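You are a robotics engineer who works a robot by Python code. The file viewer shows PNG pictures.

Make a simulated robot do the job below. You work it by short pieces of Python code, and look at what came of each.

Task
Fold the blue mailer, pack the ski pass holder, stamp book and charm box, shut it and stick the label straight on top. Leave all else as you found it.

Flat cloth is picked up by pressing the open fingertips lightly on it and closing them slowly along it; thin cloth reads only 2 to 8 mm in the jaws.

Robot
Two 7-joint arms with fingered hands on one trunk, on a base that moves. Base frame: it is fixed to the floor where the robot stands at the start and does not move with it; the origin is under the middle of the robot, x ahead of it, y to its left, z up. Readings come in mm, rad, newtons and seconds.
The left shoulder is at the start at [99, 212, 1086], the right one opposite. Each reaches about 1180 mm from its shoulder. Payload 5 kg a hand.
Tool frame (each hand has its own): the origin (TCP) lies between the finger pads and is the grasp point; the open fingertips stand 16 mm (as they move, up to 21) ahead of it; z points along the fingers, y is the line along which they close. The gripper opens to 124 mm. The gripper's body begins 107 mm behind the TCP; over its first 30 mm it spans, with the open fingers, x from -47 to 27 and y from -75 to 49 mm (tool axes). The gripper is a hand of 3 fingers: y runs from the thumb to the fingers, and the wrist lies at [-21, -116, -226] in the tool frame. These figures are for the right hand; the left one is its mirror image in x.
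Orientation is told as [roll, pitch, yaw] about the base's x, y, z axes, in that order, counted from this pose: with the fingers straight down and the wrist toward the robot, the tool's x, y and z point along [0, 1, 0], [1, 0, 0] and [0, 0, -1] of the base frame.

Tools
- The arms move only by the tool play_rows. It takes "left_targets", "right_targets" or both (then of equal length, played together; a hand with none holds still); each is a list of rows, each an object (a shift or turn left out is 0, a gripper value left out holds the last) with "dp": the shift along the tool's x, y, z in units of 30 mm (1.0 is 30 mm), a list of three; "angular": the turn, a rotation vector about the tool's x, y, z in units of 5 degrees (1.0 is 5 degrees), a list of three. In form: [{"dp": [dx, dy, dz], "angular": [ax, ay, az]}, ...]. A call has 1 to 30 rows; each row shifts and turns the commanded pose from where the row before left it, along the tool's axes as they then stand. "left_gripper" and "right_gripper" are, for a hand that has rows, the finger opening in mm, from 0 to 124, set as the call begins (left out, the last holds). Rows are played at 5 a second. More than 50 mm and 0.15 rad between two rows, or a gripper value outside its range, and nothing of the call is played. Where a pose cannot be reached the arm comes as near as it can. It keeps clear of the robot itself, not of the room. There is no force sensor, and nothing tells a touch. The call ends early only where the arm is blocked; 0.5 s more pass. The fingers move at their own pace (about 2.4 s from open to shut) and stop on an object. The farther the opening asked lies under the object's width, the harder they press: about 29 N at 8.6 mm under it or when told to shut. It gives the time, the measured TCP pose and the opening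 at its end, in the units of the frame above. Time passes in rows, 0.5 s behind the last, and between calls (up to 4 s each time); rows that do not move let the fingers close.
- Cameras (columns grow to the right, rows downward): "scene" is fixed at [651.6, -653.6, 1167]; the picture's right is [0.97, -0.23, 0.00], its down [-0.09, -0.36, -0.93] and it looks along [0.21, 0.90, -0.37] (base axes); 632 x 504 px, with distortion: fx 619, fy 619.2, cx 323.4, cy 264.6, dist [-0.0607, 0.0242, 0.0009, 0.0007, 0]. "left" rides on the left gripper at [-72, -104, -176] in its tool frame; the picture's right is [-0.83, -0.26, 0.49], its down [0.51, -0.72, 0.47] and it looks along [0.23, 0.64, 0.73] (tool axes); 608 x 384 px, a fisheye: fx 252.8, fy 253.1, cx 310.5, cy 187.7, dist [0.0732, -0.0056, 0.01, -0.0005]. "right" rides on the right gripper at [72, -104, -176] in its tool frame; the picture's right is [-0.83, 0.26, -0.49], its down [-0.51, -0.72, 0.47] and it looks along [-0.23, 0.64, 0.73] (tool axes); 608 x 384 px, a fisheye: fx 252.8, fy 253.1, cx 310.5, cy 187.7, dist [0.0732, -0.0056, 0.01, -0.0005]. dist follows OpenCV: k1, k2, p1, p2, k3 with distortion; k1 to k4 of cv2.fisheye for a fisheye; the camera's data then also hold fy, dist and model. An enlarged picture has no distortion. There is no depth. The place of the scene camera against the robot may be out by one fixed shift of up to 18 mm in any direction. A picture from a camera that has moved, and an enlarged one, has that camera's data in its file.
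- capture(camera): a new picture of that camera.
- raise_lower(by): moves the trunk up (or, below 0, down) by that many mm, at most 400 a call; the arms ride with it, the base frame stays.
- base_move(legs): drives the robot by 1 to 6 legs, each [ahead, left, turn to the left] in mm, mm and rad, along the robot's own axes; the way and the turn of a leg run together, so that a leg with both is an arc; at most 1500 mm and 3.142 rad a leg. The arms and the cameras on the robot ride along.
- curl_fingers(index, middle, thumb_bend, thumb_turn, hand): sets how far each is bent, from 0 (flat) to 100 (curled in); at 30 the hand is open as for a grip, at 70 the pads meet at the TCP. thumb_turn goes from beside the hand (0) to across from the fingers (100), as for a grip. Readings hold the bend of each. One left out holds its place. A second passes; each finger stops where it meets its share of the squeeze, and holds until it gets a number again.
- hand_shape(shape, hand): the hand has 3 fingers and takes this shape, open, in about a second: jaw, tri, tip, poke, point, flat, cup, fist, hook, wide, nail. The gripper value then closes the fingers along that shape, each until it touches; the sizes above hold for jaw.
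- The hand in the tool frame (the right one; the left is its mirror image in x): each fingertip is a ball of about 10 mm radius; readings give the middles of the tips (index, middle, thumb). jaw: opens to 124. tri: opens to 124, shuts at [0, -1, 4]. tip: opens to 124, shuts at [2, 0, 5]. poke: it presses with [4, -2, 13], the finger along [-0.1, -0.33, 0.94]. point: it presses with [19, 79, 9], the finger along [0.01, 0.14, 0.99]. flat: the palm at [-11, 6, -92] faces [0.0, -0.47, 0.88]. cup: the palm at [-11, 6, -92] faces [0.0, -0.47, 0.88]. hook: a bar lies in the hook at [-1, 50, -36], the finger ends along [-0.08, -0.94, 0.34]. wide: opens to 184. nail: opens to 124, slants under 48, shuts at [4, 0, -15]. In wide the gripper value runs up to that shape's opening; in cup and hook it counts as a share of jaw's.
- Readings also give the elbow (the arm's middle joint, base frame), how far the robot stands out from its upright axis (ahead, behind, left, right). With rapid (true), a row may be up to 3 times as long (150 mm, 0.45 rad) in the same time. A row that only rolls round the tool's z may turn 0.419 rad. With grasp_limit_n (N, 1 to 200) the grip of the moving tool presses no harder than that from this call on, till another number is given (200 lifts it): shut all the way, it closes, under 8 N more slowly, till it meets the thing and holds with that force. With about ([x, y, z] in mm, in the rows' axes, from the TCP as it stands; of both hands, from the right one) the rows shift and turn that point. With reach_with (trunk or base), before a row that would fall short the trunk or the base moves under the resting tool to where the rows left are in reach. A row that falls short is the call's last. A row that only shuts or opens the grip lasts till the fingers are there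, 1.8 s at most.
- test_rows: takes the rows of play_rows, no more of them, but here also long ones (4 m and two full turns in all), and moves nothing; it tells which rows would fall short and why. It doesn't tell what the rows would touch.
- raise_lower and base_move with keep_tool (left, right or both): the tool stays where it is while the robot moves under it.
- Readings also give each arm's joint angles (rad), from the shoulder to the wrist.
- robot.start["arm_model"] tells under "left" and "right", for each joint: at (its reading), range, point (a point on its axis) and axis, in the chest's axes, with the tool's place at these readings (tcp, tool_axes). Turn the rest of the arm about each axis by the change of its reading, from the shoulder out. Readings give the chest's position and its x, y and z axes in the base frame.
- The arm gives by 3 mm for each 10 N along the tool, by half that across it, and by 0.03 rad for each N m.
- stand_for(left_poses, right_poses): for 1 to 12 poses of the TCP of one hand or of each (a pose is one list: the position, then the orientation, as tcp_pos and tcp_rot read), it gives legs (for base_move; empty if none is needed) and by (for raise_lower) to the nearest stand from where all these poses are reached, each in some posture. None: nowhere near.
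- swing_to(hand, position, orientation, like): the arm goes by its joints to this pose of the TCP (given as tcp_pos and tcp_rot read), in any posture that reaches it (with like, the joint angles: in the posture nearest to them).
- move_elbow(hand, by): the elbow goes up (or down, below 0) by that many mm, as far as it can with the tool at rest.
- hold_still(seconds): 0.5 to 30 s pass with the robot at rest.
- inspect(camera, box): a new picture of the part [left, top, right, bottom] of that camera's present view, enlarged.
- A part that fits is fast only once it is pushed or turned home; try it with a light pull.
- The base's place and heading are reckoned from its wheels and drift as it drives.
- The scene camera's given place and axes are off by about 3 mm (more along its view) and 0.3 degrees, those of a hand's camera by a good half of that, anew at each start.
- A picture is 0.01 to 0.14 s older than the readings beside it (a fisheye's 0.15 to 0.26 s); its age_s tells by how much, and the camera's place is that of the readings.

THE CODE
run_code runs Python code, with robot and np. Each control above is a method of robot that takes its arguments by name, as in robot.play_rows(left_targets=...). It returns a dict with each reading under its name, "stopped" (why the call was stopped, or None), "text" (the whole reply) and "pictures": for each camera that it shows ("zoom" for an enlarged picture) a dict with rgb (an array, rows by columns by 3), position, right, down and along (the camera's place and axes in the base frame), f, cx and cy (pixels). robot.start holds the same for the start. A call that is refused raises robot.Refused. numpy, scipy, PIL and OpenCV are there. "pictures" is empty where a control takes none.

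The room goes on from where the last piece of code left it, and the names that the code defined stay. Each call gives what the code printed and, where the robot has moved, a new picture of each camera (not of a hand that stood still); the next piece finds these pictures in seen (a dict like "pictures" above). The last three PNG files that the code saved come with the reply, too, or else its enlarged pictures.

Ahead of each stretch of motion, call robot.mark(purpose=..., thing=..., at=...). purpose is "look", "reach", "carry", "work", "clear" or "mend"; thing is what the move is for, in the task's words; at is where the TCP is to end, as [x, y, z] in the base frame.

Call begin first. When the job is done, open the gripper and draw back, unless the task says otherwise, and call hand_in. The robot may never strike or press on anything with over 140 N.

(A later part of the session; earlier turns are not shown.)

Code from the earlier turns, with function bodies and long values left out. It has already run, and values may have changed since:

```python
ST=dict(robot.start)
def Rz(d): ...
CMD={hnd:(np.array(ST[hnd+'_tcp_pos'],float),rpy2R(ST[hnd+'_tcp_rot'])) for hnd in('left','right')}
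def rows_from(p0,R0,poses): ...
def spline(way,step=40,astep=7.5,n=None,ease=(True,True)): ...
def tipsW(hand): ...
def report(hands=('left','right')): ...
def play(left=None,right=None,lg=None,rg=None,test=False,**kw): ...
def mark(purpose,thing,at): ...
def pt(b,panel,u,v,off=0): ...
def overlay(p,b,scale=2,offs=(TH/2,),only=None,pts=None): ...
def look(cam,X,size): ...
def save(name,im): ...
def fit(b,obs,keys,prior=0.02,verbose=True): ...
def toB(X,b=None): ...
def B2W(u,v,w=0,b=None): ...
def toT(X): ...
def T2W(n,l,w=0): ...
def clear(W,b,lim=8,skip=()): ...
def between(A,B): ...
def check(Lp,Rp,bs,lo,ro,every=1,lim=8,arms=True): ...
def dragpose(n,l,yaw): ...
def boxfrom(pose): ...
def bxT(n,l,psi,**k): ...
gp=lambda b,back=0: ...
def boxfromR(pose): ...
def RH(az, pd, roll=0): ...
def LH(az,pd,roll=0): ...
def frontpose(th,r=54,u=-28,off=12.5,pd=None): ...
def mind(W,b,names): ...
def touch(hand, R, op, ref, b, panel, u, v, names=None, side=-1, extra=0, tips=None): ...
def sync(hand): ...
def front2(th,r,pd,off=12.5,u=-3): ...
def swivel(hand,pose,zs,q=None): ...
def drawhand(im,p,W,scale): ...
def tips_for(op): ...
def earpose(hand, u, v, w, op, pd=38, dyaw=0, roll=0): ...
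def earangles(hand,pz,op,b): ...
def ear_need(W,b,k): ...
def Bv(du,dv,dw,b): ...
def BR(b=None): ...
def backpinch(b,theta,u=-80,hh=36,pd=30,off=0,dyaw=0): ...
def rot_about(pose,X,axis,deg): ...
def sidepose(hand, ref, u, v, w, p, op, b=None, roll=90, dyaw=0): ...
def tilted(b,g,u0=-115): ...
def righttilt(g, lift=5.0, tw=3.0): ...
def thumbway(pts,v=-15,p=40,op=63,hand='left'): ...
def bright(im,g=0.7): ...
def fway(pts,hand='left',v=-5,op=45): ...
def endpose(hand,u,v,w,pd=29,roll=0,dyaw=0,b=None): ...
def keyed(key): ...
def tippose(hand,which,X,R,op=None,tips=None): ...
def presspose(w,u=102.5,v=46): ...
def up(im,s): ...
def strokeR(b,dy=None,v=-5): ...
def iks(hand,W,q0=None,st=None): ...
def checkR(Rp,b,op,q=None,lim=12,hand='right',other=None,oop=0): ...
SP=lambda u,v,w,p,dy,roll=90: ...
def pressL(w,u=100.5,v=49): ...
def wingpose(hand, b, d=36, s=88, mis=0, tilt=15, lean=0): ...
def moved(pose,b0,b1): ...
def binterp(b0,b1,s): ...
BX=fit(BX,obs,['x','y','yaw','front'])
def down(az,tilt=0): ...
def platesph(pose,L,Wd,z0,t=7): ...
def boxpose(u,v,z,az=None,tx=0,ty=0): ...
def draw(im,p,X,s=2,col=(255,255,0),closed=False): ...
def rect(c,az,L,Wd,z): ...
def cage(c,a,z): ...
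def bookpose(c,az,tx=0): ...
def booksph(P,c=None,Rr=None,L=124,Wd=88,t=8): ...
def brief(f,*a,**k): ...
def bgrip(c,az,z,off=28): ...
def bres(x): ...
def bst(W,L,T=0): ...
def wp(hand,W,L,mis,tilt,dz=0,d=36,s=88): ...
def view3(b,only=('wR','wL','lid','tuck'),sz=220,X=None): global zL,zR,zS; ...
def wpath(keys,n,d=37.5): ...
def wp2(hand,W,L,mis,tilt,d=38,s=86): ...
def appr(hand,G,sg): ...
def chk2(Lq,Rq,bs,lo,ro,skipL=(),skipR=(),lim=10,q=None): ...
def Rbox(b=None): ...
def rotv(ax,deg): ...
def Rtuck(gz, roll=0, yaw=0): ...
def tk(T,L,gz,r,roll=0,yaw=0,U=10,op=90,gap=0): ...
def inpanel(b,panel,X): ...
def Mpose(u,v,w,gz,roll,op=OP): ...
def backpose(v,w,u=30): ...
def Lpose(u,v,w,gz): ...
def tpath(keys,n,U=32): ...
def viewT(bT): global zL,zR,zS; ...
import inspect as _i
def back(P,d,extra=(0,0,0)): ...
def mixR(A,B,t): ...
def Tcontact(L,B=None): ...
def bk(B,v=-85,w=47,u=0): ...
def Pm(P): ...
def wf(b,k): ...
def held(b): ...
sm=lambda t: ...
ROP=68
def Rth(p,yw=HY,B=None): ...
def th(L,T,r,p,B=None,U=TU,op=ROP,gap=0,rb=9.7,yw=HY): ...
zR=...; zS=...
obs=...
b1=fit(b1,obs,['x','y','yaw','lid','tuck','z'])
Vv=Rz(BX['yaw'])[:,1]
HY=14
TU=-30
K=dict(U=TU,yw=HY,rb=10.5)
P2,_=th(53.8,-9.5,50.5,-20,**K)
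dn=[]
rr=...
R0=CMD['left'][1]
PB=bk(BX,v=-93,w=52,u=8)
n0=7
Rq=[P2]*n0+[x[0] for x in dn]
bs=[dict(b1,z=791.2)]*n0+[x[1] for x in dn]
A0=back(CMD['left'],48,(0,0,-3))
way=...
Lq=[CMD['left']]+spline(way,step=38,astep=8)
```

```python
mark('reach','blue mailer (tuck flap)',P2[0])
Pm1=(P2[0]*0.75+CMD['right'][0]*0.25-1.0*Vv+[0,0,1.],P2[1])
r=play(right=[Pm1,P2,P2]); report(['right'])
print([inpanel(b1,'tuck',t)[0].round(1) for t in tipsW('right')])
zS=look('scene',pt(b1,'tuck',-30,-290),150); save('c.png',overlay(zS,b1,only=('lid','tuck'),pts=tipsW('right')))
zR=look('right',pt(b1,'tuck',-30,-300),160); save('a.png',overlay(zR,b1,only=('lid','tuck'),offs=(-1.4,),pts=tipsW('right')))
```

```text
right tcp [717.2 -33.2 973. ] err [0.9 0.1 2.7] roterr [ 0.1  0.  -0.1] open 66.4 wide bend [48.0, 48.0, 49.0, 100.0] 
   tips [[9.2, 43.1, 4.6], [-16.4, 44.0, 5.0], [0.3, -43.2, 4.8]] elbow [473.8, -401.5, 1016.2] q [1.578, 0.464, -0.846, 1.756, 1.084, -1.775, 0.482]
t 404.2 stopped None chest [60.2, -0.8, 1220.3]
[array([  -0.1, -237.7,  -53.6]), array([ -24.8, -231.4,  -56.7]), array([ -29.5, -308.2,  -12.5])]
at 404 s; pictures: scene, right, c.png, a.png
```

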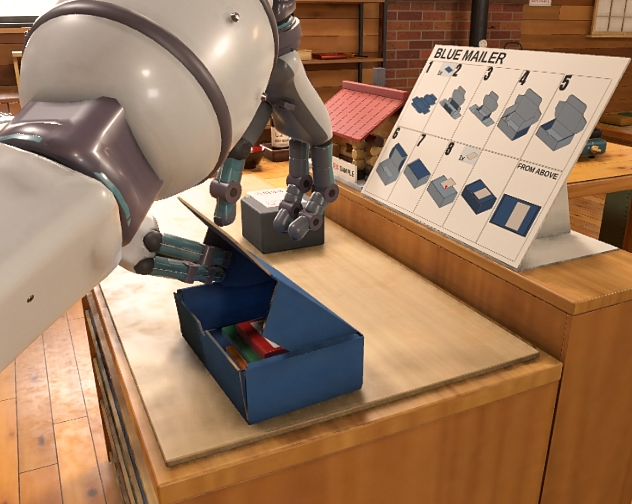

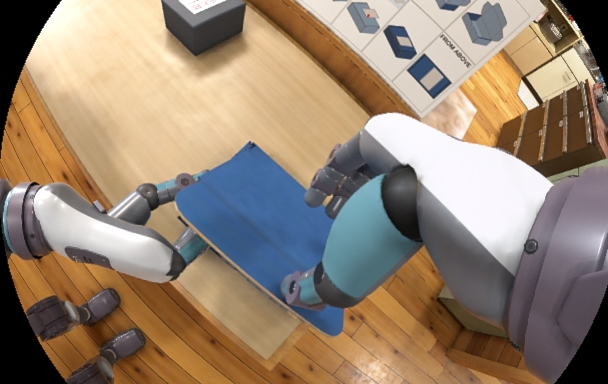

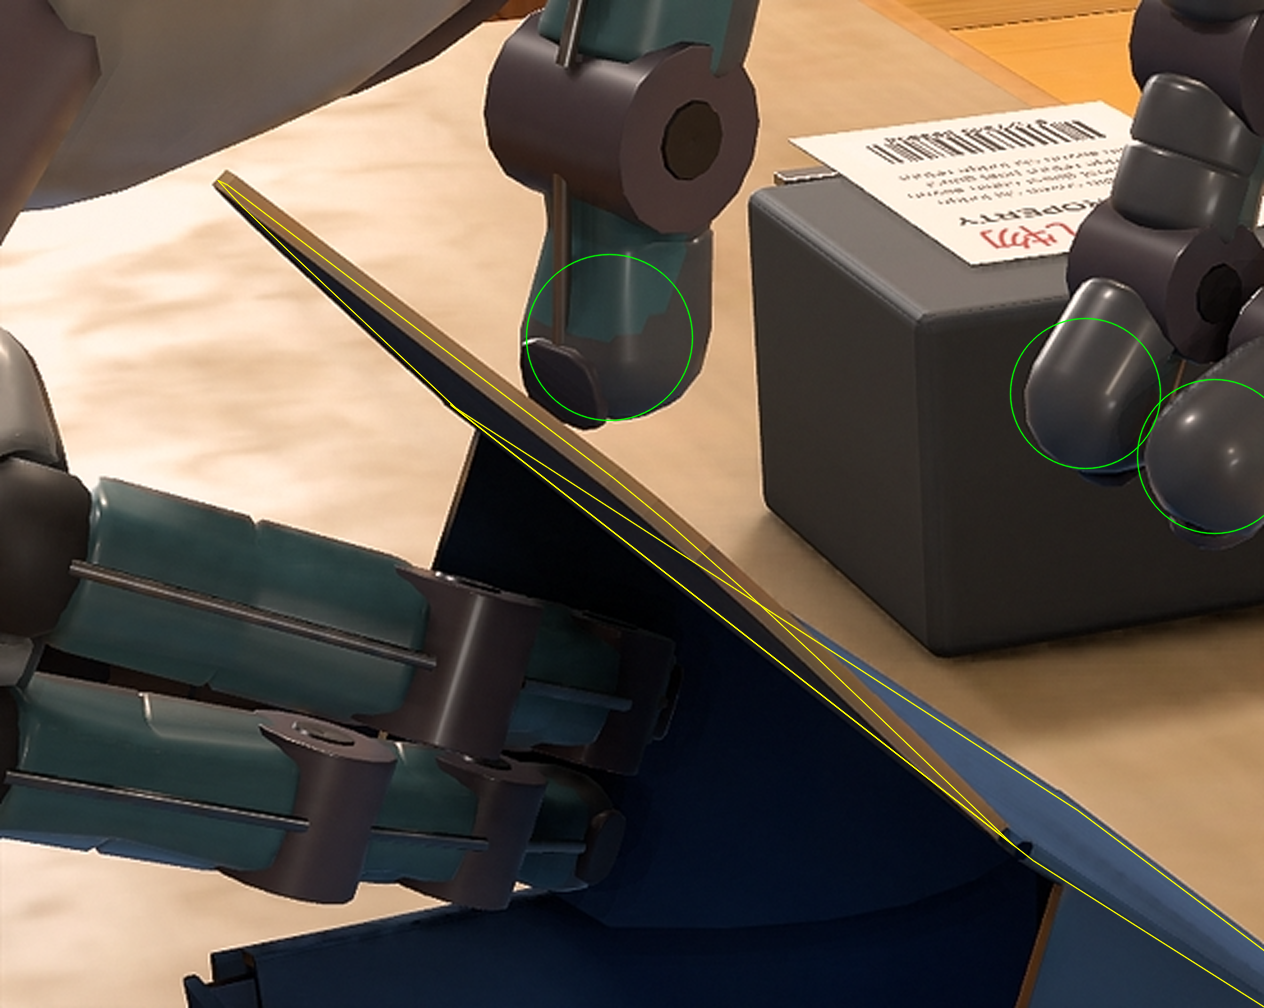

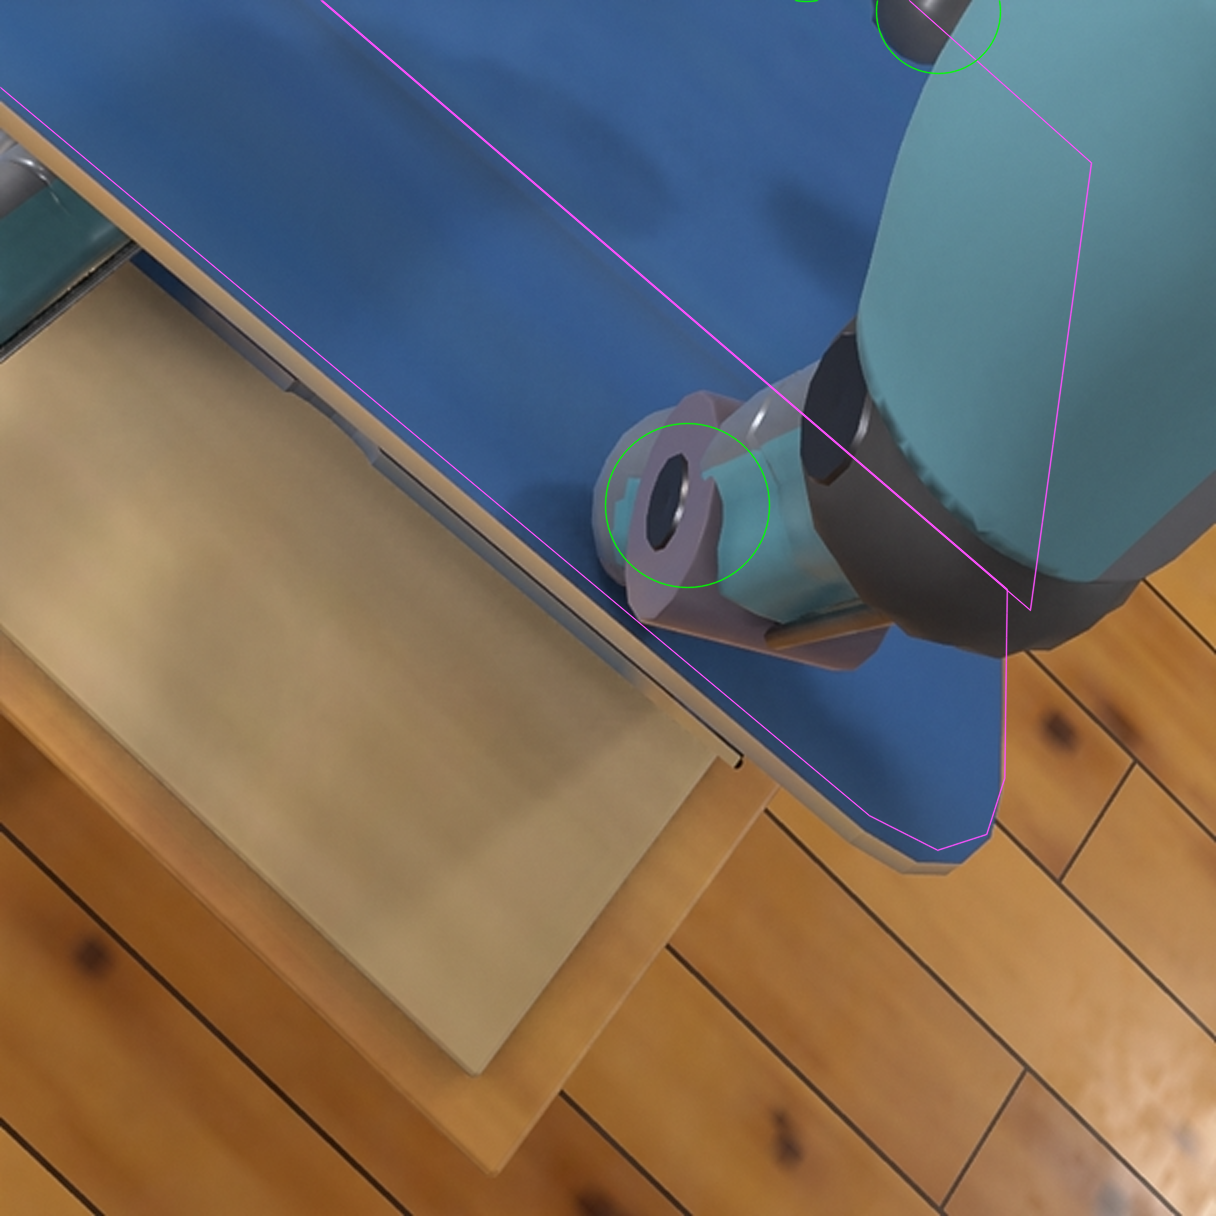

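```python
way=[CMD['left'],A0,(B2W(165,67,105),mixR(R0,PB[1],.2)),(B2W(200,-3,112),mixR(R0,PB[1],.55)),(B2W(155,-108,98),mixR(R0,PB[1],.9)),(B2W(55,-116,64),PB[1]),PB]
Lq=[CMD['left']]+spline(way,step=38,astep=8)
Rq=[P2]*6+[x[0] for x in dn]
t=robot.test_rows(left_targets=rows_from(*CMD['left'],Lq))['text']; print(len(Lq),t[:60])
if 'every row' in t:
    mark('work','blue mailer (press the lid down; left hand goes behind it as a stop)',dn[-1][0][0])
    r=play(left=Lq+[Lq[-1]],right=Rq,lg=80,grasp_limit_n=200); report(['left','right'])
    b2=dn[-1][1]
    print([inpanel(b2,'tuck',t)[0].round(1) for t in tipsW('right')])
    zS=look('scene',B2W(0,0,60),280); save('c.png',overlay(zS,b2,only=('wR','lid','tuck','front','oR'),pts=np.vstack([tipsW('right'),tipsW('left')])))
    zR=look('right',B2W(0,30,60),240); save('a.png',overlay(zR,b2,only=('lid','tuck','front'),offs=(-1.4,),pts=tipsW('right')))
    zL=look('left',B2W(0,0,60),260); save('b.png',overlay(zL,b2,only=('lid','tuck','back','oL'),offs=(-1.4,),pts=tipsW('left')))
```

```text
16 every row is in reach
left fingertips at the last pose, as n
left tcp [812.6  23.3 845.8] err [ 1.   0.1 -1.1] roterr [ 0.1  0.1 -0. ] open 78.3 wide bend [45.0, 44.0, 45.0, 99.0] 
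   tips [[-8.7, 48.7, 3.5], [15.7, 50.6, 5.0], [0.0, -51.4, 3.2]] elbow [472.6, 442.2, 1063.2] q [1.702, 0.567, -1.264, 1.45, 1.538, -1.045, -0.506]
right tcp [670.  -46.2 891.2] err [0.5 1.1 0.8] roterr [-0.1 -0.1 -0.3] open 67.6 wide bend [48.0, 48.0, 48.0, 100.0] 
   tips [[9.2, 43.1, 4.6], [-16.4, 44.0, 5.0], [-0.1, -44.6, 4.3]] elbow [378.6, -479.3, 946.1] q [1.306, 0.651, -0.85, 2.108, 0.757, -1.447, 0.543]
t 409.7 stopped None chest [60.3, 0.2, 1218.6]
[array([   0.8, -221.9,  -24. ]), array([ -23.9, -215. ,  -24.7]), array([ -29. , -304. ,  -11.6])]
at 410 s; pictures: scene, right, left, c.png, a.png, b.png
```

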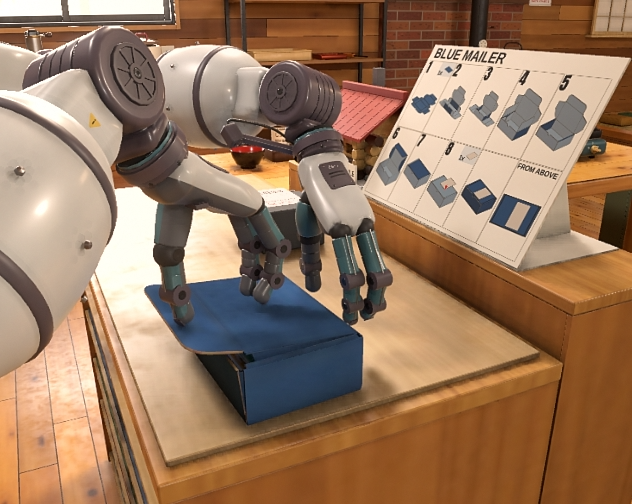

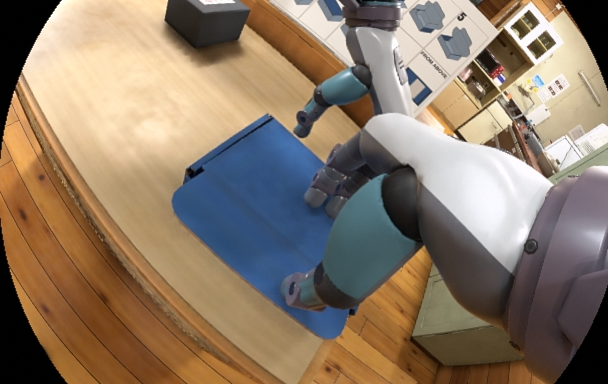

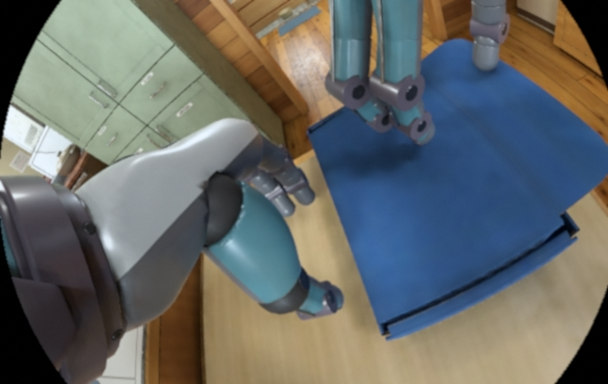

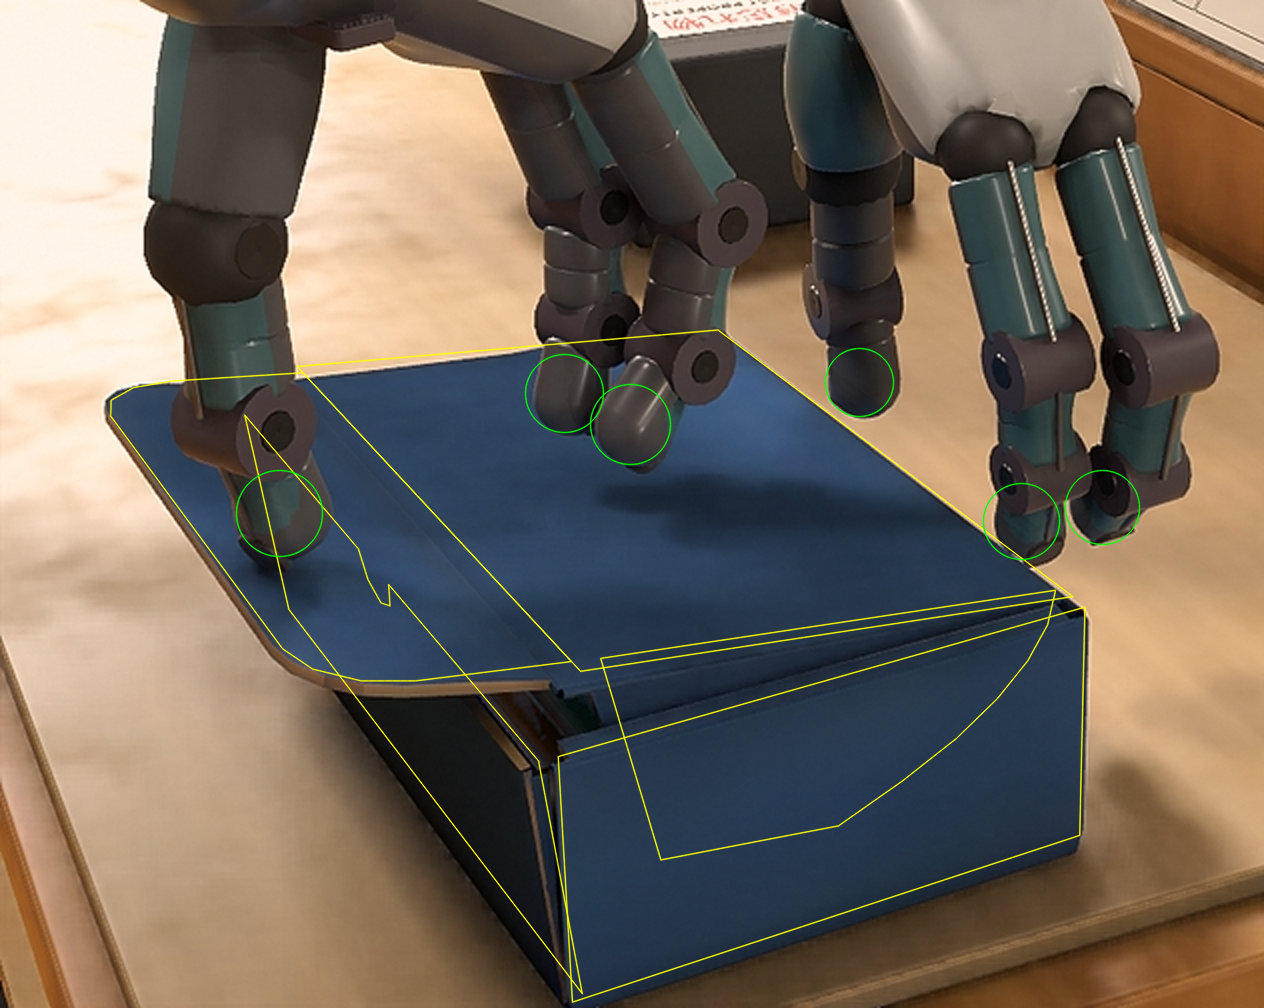

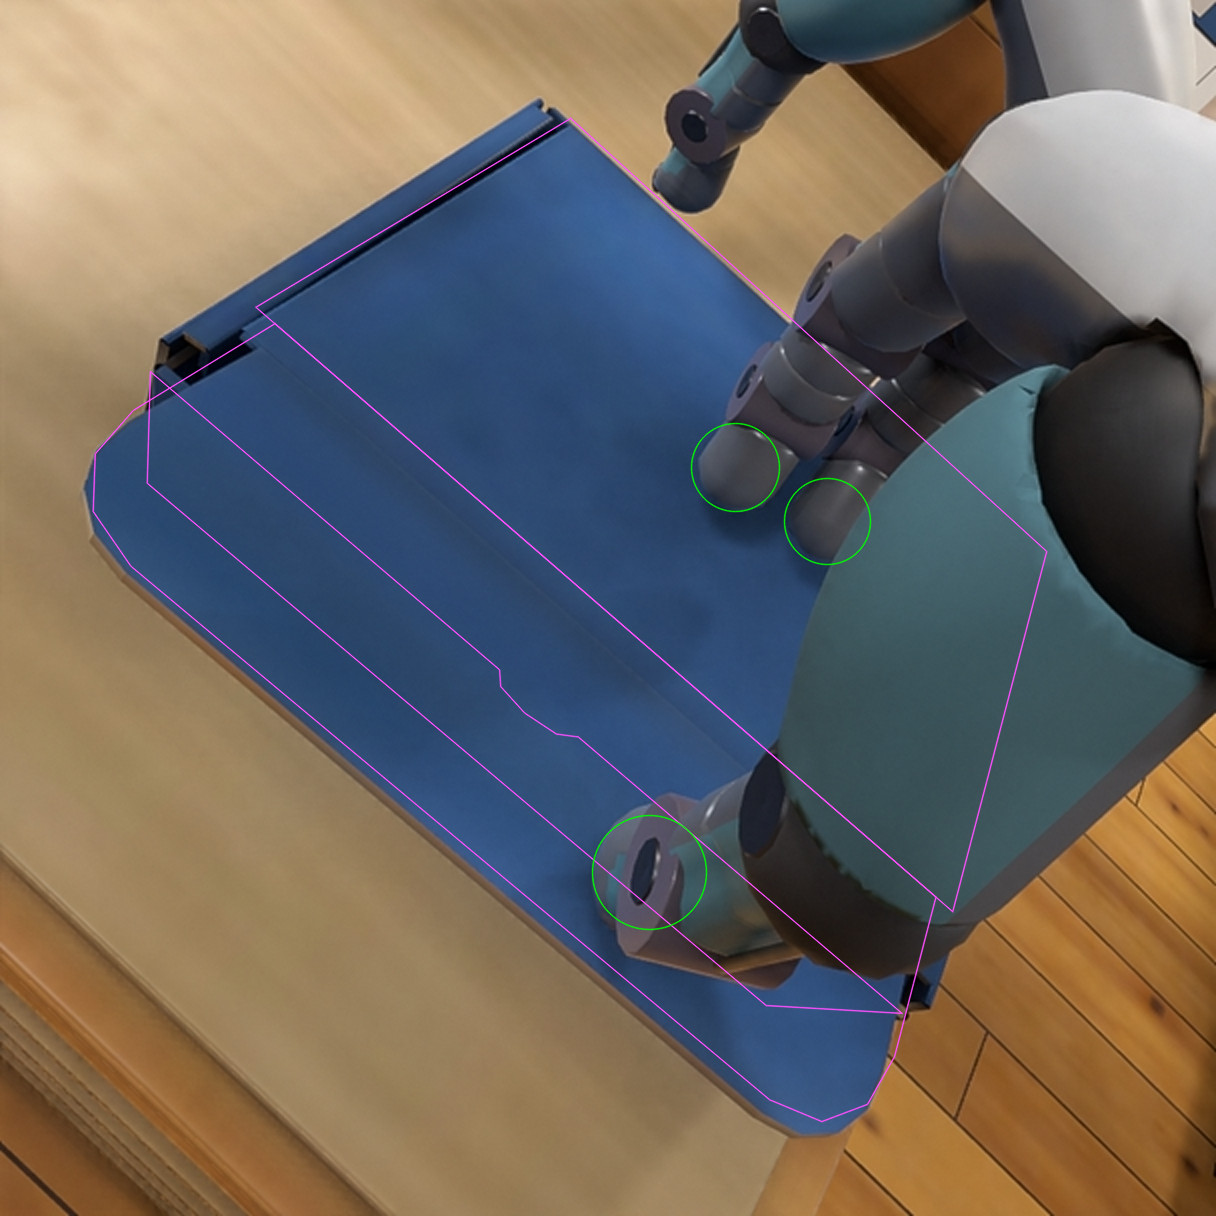

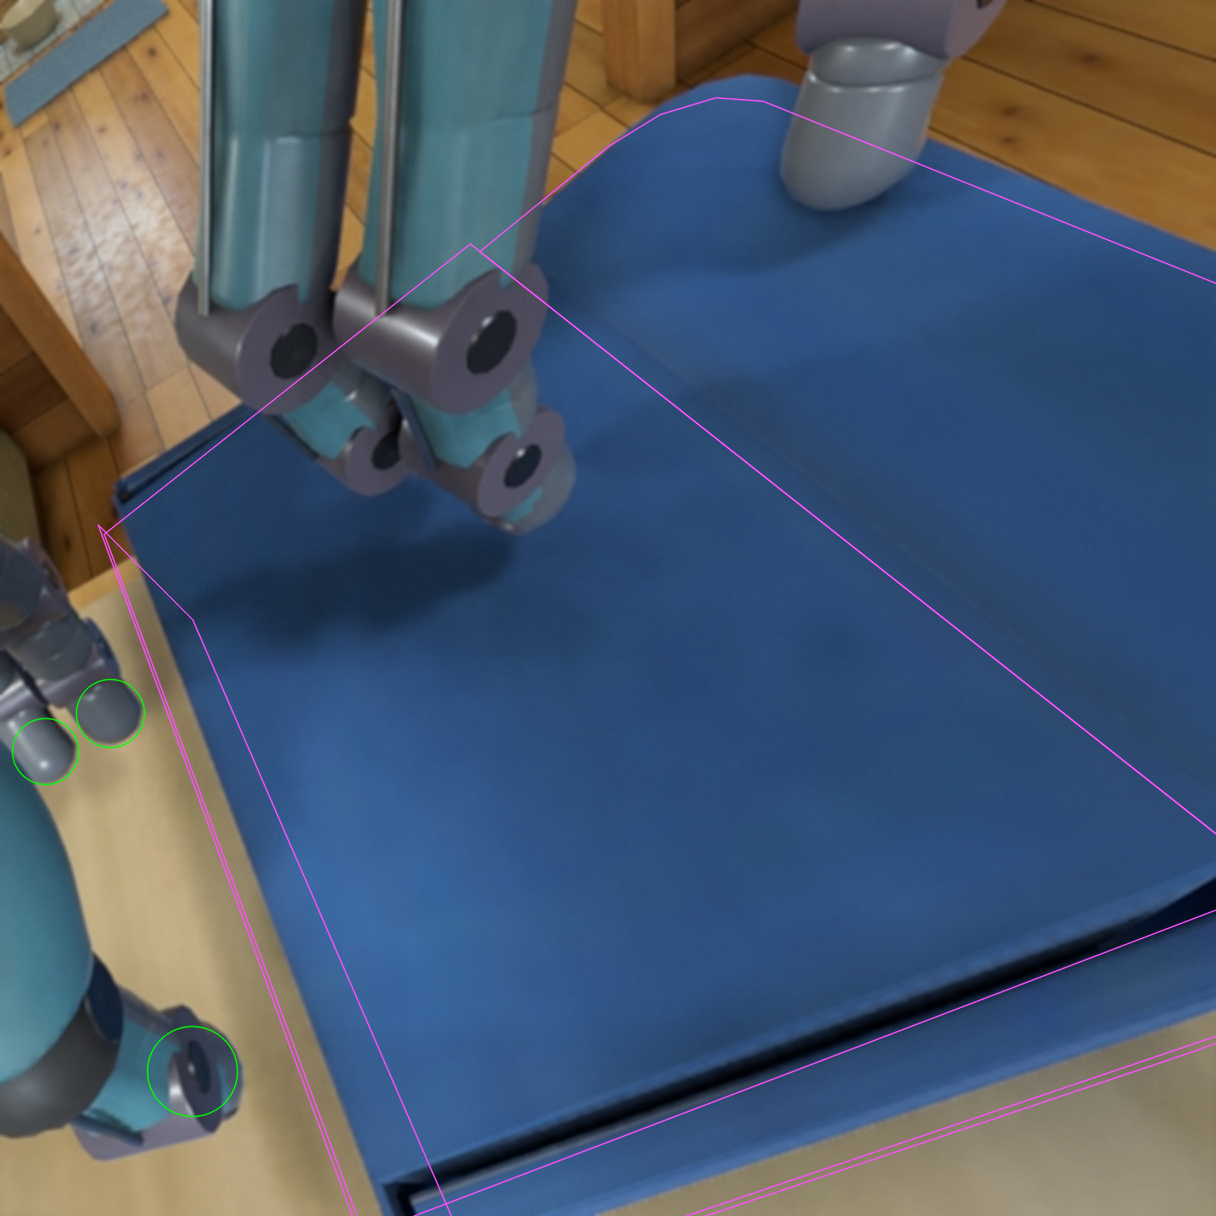

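```python
obs=[(zS,'lid',-97.5,-258,0,(557,692)),(zS,'oR',-171.5,-67.7,-1,(1087,611)),(zS,'oR',-108,-67.7,-1,(1080,850)),(zS,'oR',-171.5,67.7,-1,(558,765)),(zS,'front',-105,129,0,(526,768)),(zS,'tuck',81.5,-313,0,(105,415)),
(zR,'lid',97.5,-258,-1,(240,333)),(zR,'lid',97.5,-129,-1,(570,120)),(zR,'oL',171.5,-67.7,-1,(541,100)),(zR,'oL',171.5,67.7,-1,(163,338)),(zR,'front',105,129,0,(153,372)),(zR,'front',-105,129,0,(903,1017)),(zR,'tuck',81.5,-313,-1,(92,532)),(zR,'tuck',89.5,-305,-1,(84,487)),(zR,'tuck',-81.5,-313,-1,(832,1135)),
(zL,'lid',97.5,-129,-1,(385,1180)),(zL,'lid',-97.5,-129,-1,(122,515)),(zL,'tuck',-81.5,-313,-1,(748,75))]
b2=fit(b2,obs,['x','y','yaw','back','front','lid','tuck','z'])
print([inpanel(b2,'tuck',t)[0].round(1) for t in tipsW('right')]); print([inpanel(b2,'back',t)[0].round(1) for t in tipsW('left')])
save('c.png',overlay(zS,b2,only=('lid','tuck','front','oR','back'),offs=(-1.4,),pts=np.vstack([tipsW('right'),tipsW('left')])))
save('a.png',overlay(zR,b2,only=('lid','tuck','front','oL'),offs=(-1.4,),pts=np.vstack([tipsW('right'),tipsW('left')])))
save('b.png',overlay(zL,b2,only=('lid','tuck','back','oL'),offs=(-1.4,),pts=np.vstack([tipsW('right'),tipsW('left')])))
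```

```text
{'x': 719.6, 'y': -14.2, 'yaw': 106.2, 'back': 89.3, 'front': 83.4, 'lid': 86.0, 'tuck': -7.9, 'z': 792.0} res [0.1 1.1 1.4 0.5 0.7 4.4 0.5 2.1 0.4 1.1 0.8 1.2 2.2 2.1 4.7 4.7 2.1 2.4]
[array([   2.6, -219.2,  -31.8]), array([ -22. , -212.2,  -33.1]), array([ -27.8, -299.9,  -13.7])]
[array([ -38.9, -117.9,  -25.9]), array([ -40.1, -116.7,  -50.4]), array([  61.4, -118.6,  -31.6])]
at 410 s; pictures: c.png, a.png, b.png
```

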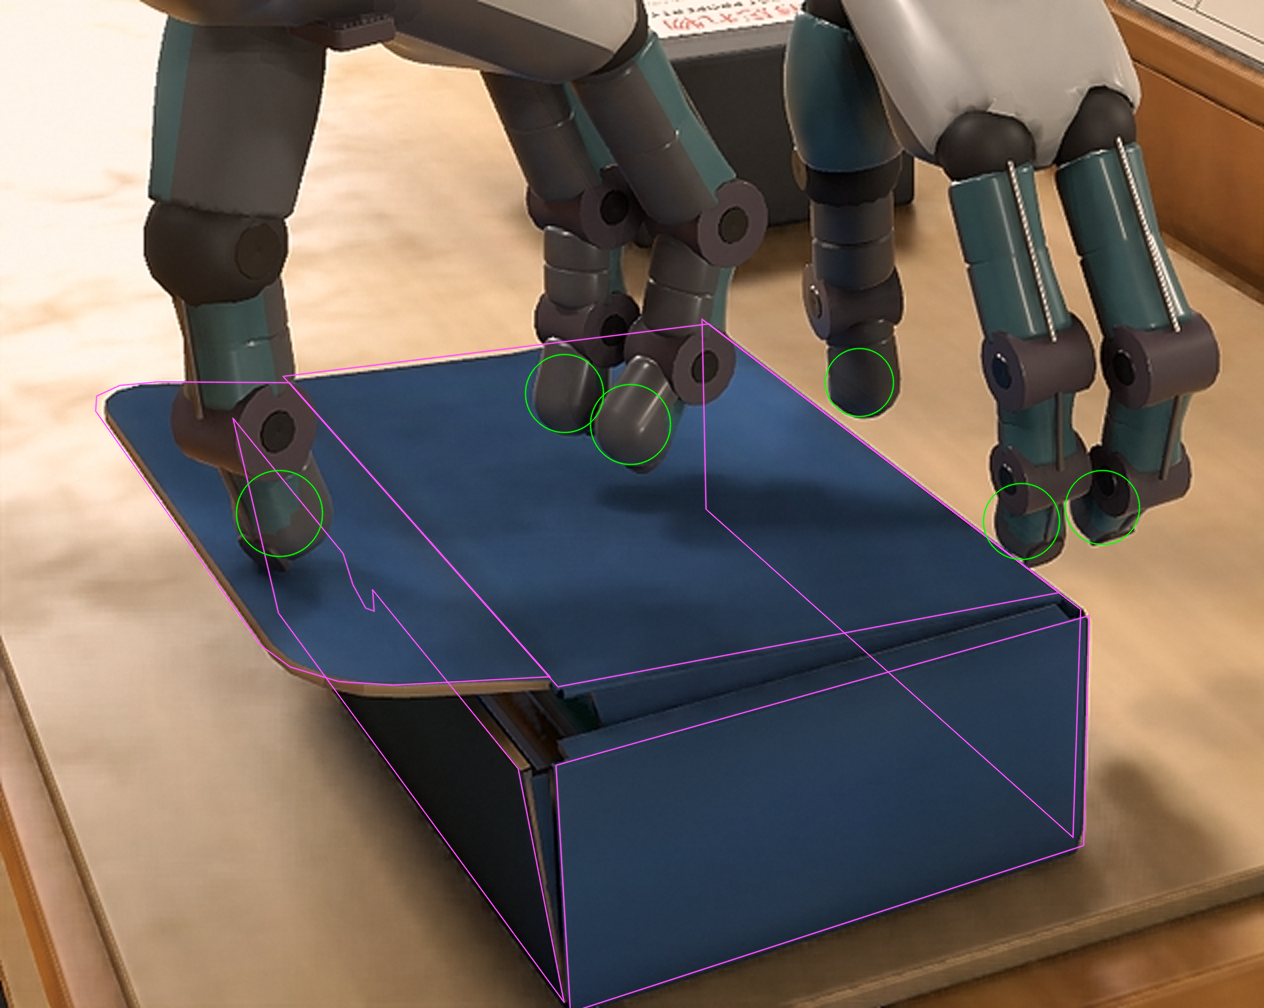

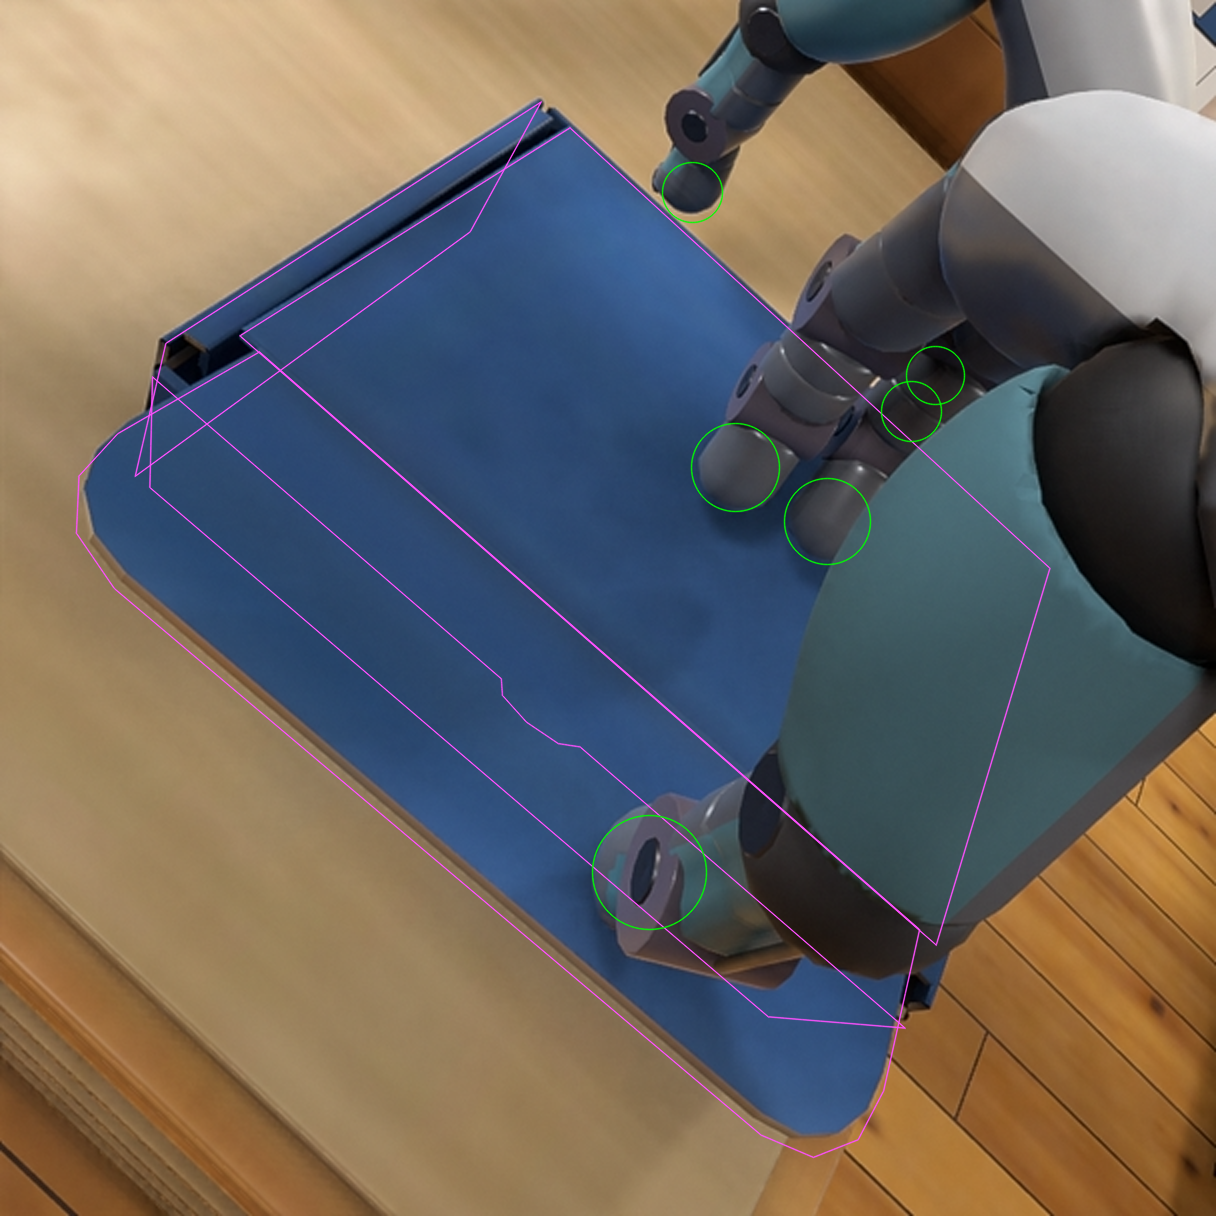

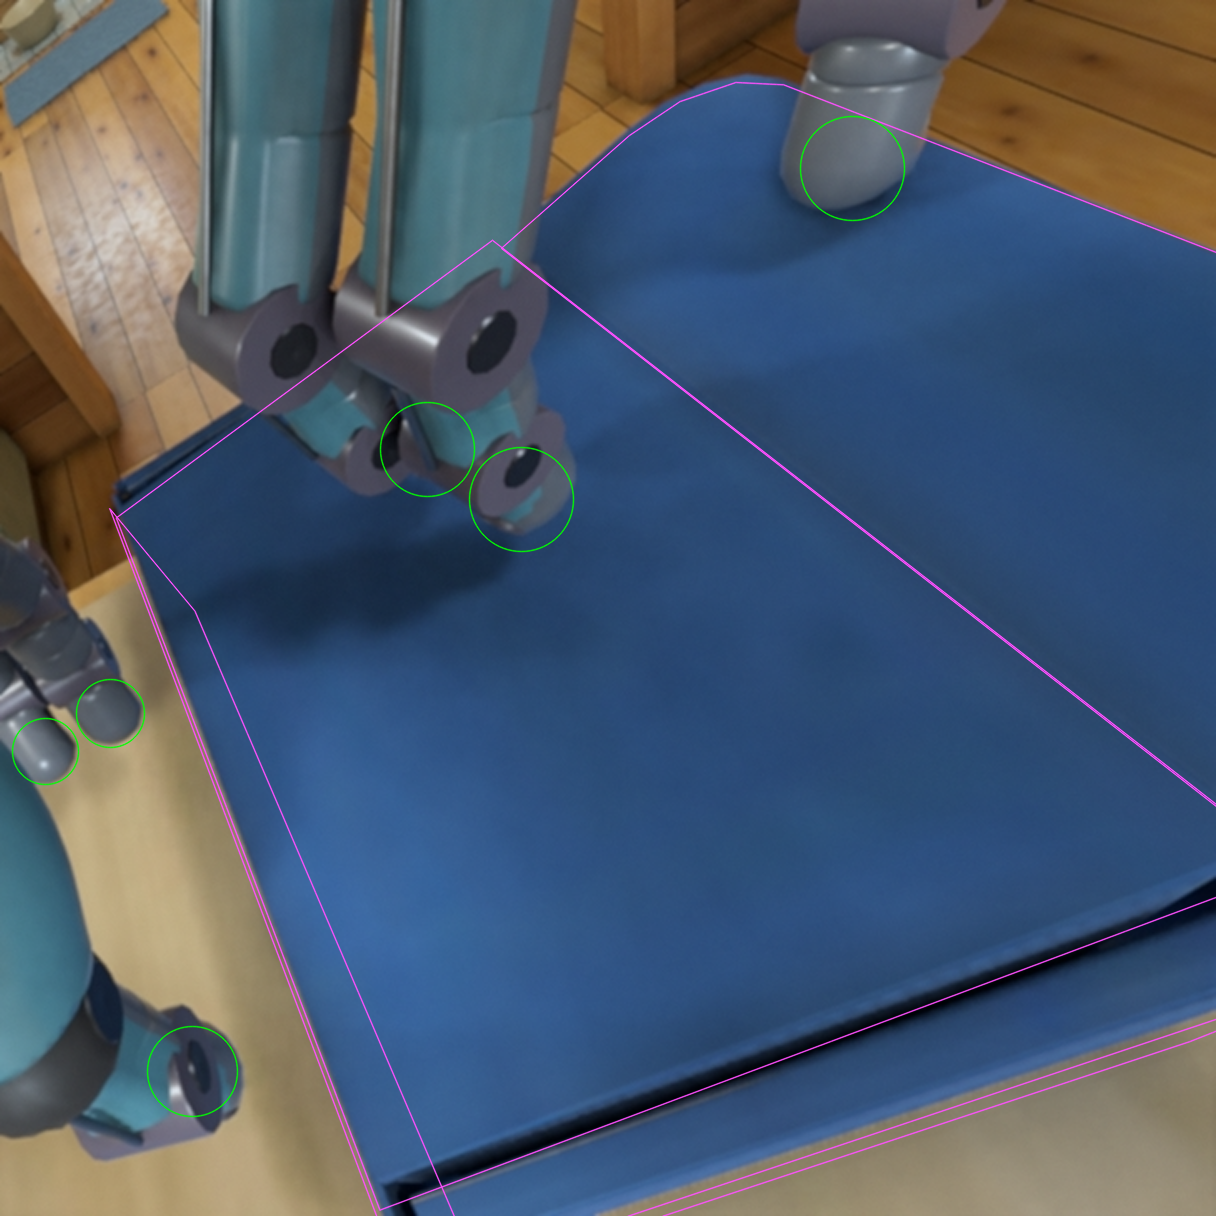

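```python
BX.update(x=b2['x'],y=b2['y'],yaw=b2['yaw'],back=89.0,front=83.6,z=791.6); Uv=Rz(BX['yaw'])[:,0]; Vv=Rz(BX['yaw'])[:,1]
print('thumb now',toB(tipsW('right')[2],BX).round(1),'fingers',toB(tipsW('right')[:2],BX).round(1),'left',toB(tipsW('left'),BX).round(1))
for L in (91,90,89,88,87,86,85,84,82,80,77,74,71,68):
    T=Tcontact(L); b=dict(BX,lid=L,tuck=T); print(L,round(T,1),'CE',round(-258-inpanel(b,'tuck',pt(b,'front',30,129,0))[0][1],1),'abs',round(91-L-T),'corner',toB(pt(b,'tuck',0,-315,-1.4),BX).round(1)[0,1:],'crease',toB(pt(b,'tuck',0,-258),BX).round(1)[0,1:])
TR=np.array(ST['right_fingertips'] if 'right_fingertips' in ST else tips_for(68)); print([k for k in ST if k.startswith('right')])
def thb(v,w,p,U=-28,op=ROP): return tippose('right',2,B2W(U,v,w),Rth(p,HY),op=op)
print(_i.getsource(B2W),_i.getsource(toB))
```

```text
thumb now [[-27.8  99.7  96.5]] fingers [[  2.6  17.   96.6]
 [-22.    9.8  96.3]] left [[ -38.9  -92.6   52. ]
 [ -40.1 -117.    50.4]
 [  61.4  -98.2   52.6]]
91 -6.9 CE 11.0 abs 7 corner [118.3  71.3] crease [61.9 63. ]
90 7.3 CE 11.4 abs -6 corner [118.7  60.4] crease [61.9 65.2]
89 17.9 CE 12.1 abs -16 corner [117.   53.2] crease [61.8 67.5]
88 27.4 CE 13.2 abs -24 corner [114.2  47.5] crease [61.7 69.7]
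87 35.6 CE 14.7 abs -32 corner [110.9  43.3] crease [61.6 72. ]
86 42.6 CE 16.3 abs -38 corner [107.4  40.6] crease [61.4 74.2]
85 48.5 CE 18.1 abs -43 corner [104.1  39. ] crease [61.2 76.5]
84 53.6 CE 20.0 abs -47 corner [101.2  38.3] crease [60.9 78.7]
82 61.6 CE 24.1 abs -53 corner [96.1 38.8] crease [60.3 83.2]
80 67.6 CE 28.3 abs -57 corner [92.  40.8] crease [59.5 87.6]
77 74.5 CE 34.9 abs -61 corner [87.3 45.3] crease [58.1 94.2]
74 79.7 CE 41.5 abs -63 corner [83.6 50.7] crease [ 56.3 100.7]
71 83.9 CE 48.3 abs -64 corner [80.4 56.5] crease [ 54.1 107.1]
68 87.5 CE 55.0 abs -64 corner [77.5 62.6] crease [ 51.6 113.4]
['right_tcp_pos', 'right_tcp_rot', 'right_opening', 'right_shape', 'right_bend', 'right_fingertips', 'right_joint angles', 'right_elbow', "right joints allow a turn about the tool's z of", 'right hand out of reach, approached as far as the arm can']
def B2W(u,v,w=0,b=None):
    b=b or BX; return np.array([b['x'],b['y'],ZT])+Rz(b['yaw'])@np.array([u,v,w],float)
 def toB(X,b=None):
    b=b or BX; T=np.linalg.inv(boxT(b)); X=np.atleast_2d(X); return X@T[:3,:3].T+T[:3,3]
at 410 s; pictures: none, as the robot has not moved
```

```python
RL=Rz(2.6)@CMD['left'][1]; TLn=np.array(ST['left_fingertips'],float)
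def bk2(v,w=51,u=6): return (B2W(u,v,w)-RL@((TLn[0]+TLn[2])/2),RL)
PB=bk2(-80.0)
Lq=spline([CMD['left'],PB],n=4)
keys=[(103.5,93.5,3),(107.5,88,7),(109.5,80,12),(112,70,17),(113.5,62,21)]
Rq=[thb(v,w-1,p) for v,w,p in keys]
bE=dict(BX,lid=88.2,tuck=25.5,wL=90,wR=90)
chk2(Lq,Rq,[dict(BX,lid=86,tuck=-8,wL=90,wR=90)]*2+[dict(BX,lid=91,tuck=-6,wL=90,wR=90)]+[bE],80,64,lim=8)
mark('work','blue mailer (fold the tuck flap over the front wall)',Rq[-1][0])
r=play(left=Lq,right=Rq+[Rq[-1]]); report(['left','right'])
def viewF(b):
    global zS,zR,zL
    pts=np.vstack([tipsW('right'),tipsW('left')])
    print('thumb',toB(pts[2],BX).round(1),'fingers',toB(pts[:2],BX).round(1).tolist(),'left',toB(pts[3:],BX).round(1).tolist())
    zS=look('scene',B2W(-20,10,55),250); save('c.png',overlay(zS,b,only=('lid','tuck','front','oR'),offs=(-1.4,),pts=pts))
    zR=look('right',B2W(0,60,60),240); save('a.png',overlay(zR,b,only=('lid','tuck','front','oL'),offs=(-1.4,),pts=pts))
    zL=look('left',B2W(20,10,60),330); save('b.png',overlay(zL,b,only=('lid','tuck','back','oL'),offs=(-1.4,),pts=pts))
viewF(bE)
```

```text
0 L {} R {'tuck:thumb': -2} (54, 'palm', 'middle') 
1 L {'back:index': 6, 'back:thumb': 8, 'lid:index': 6, 'lid:thumb': 8} R {'tuck:thumb': -9} (56, 'palm', 'middle') 
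2 L {'back:index': 2, 'back:thumb': 3, 'lid:index': 3, 'lid:thumb': 3} R {'tuck:thumb': 0} (59, 'palm', 'middle') 
3 L {'back:index': 1, 'back:thumb': 1, 'lid:index': 1, 'lid:thumb': 1} R {'tuck:thumb': 7} (66, 'palm', 'middle') 
4 L {'back:index': 1, 'back:thumb': 1, 'lid:index': 1, 'lid:thumb': 1} R {'tuck:thumb': 1} (74, 'palm', 'middle') 
ql [1.69, 0.58, -1.27, 1.51, 1.48, -1.02, -0.4] qr [1.13, 0.79, -0.9, 2.28, 0.34, -1.11, 0.68]
left tcp [799.4  14.5 843.8] err [ 0.1  0.3 -1.8] roterr [ 0.   0.1 -0.1] open 78.3 wide bend [45.0, 44.0, 45.0, 99.0] 
   tips [[-8.7, 48.7, 3.5], [15.7, 50.6, 5.0], [0.0, -51.4, 3.2]] elbow [470.6, 446.0, 1059.3] q [1.689, 0.579, -1.274, 1.504, 1.484, -1.019, -0.408]
right tcp [652.4 -51.  873.1] err [-0.7  0.6  2.5] roterr [-0.4  0.2 -0.2] open 70.6 wide bend [48.0, 48.0, 45.0, 100.0] 
   tips [[9.2, 43.1, 4.6], [-16.4, 44.0, 5.0], [0.2, -46.1, 3.7]] elbow [296.9, -519.0, 915.8] q [1.08, 0.757, -0.845, 2.279, 0.351, -1.14, 0.625]
t 411.3 stopped None chest [59.6, -0.3, 1220.0]
thumb [[-27.4 115.4  63.7]] fingers [[2.8, 36.1, 92.5], [-21.8, 29.4, 94.8]] left [[-43.9, -79.7, 50.1], [-44.0, -104.1, 48.5], [56.5, -80.8, 50.5]]
at 411 s; pictures: scene, right, left, c.png, a.png, b.png
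```

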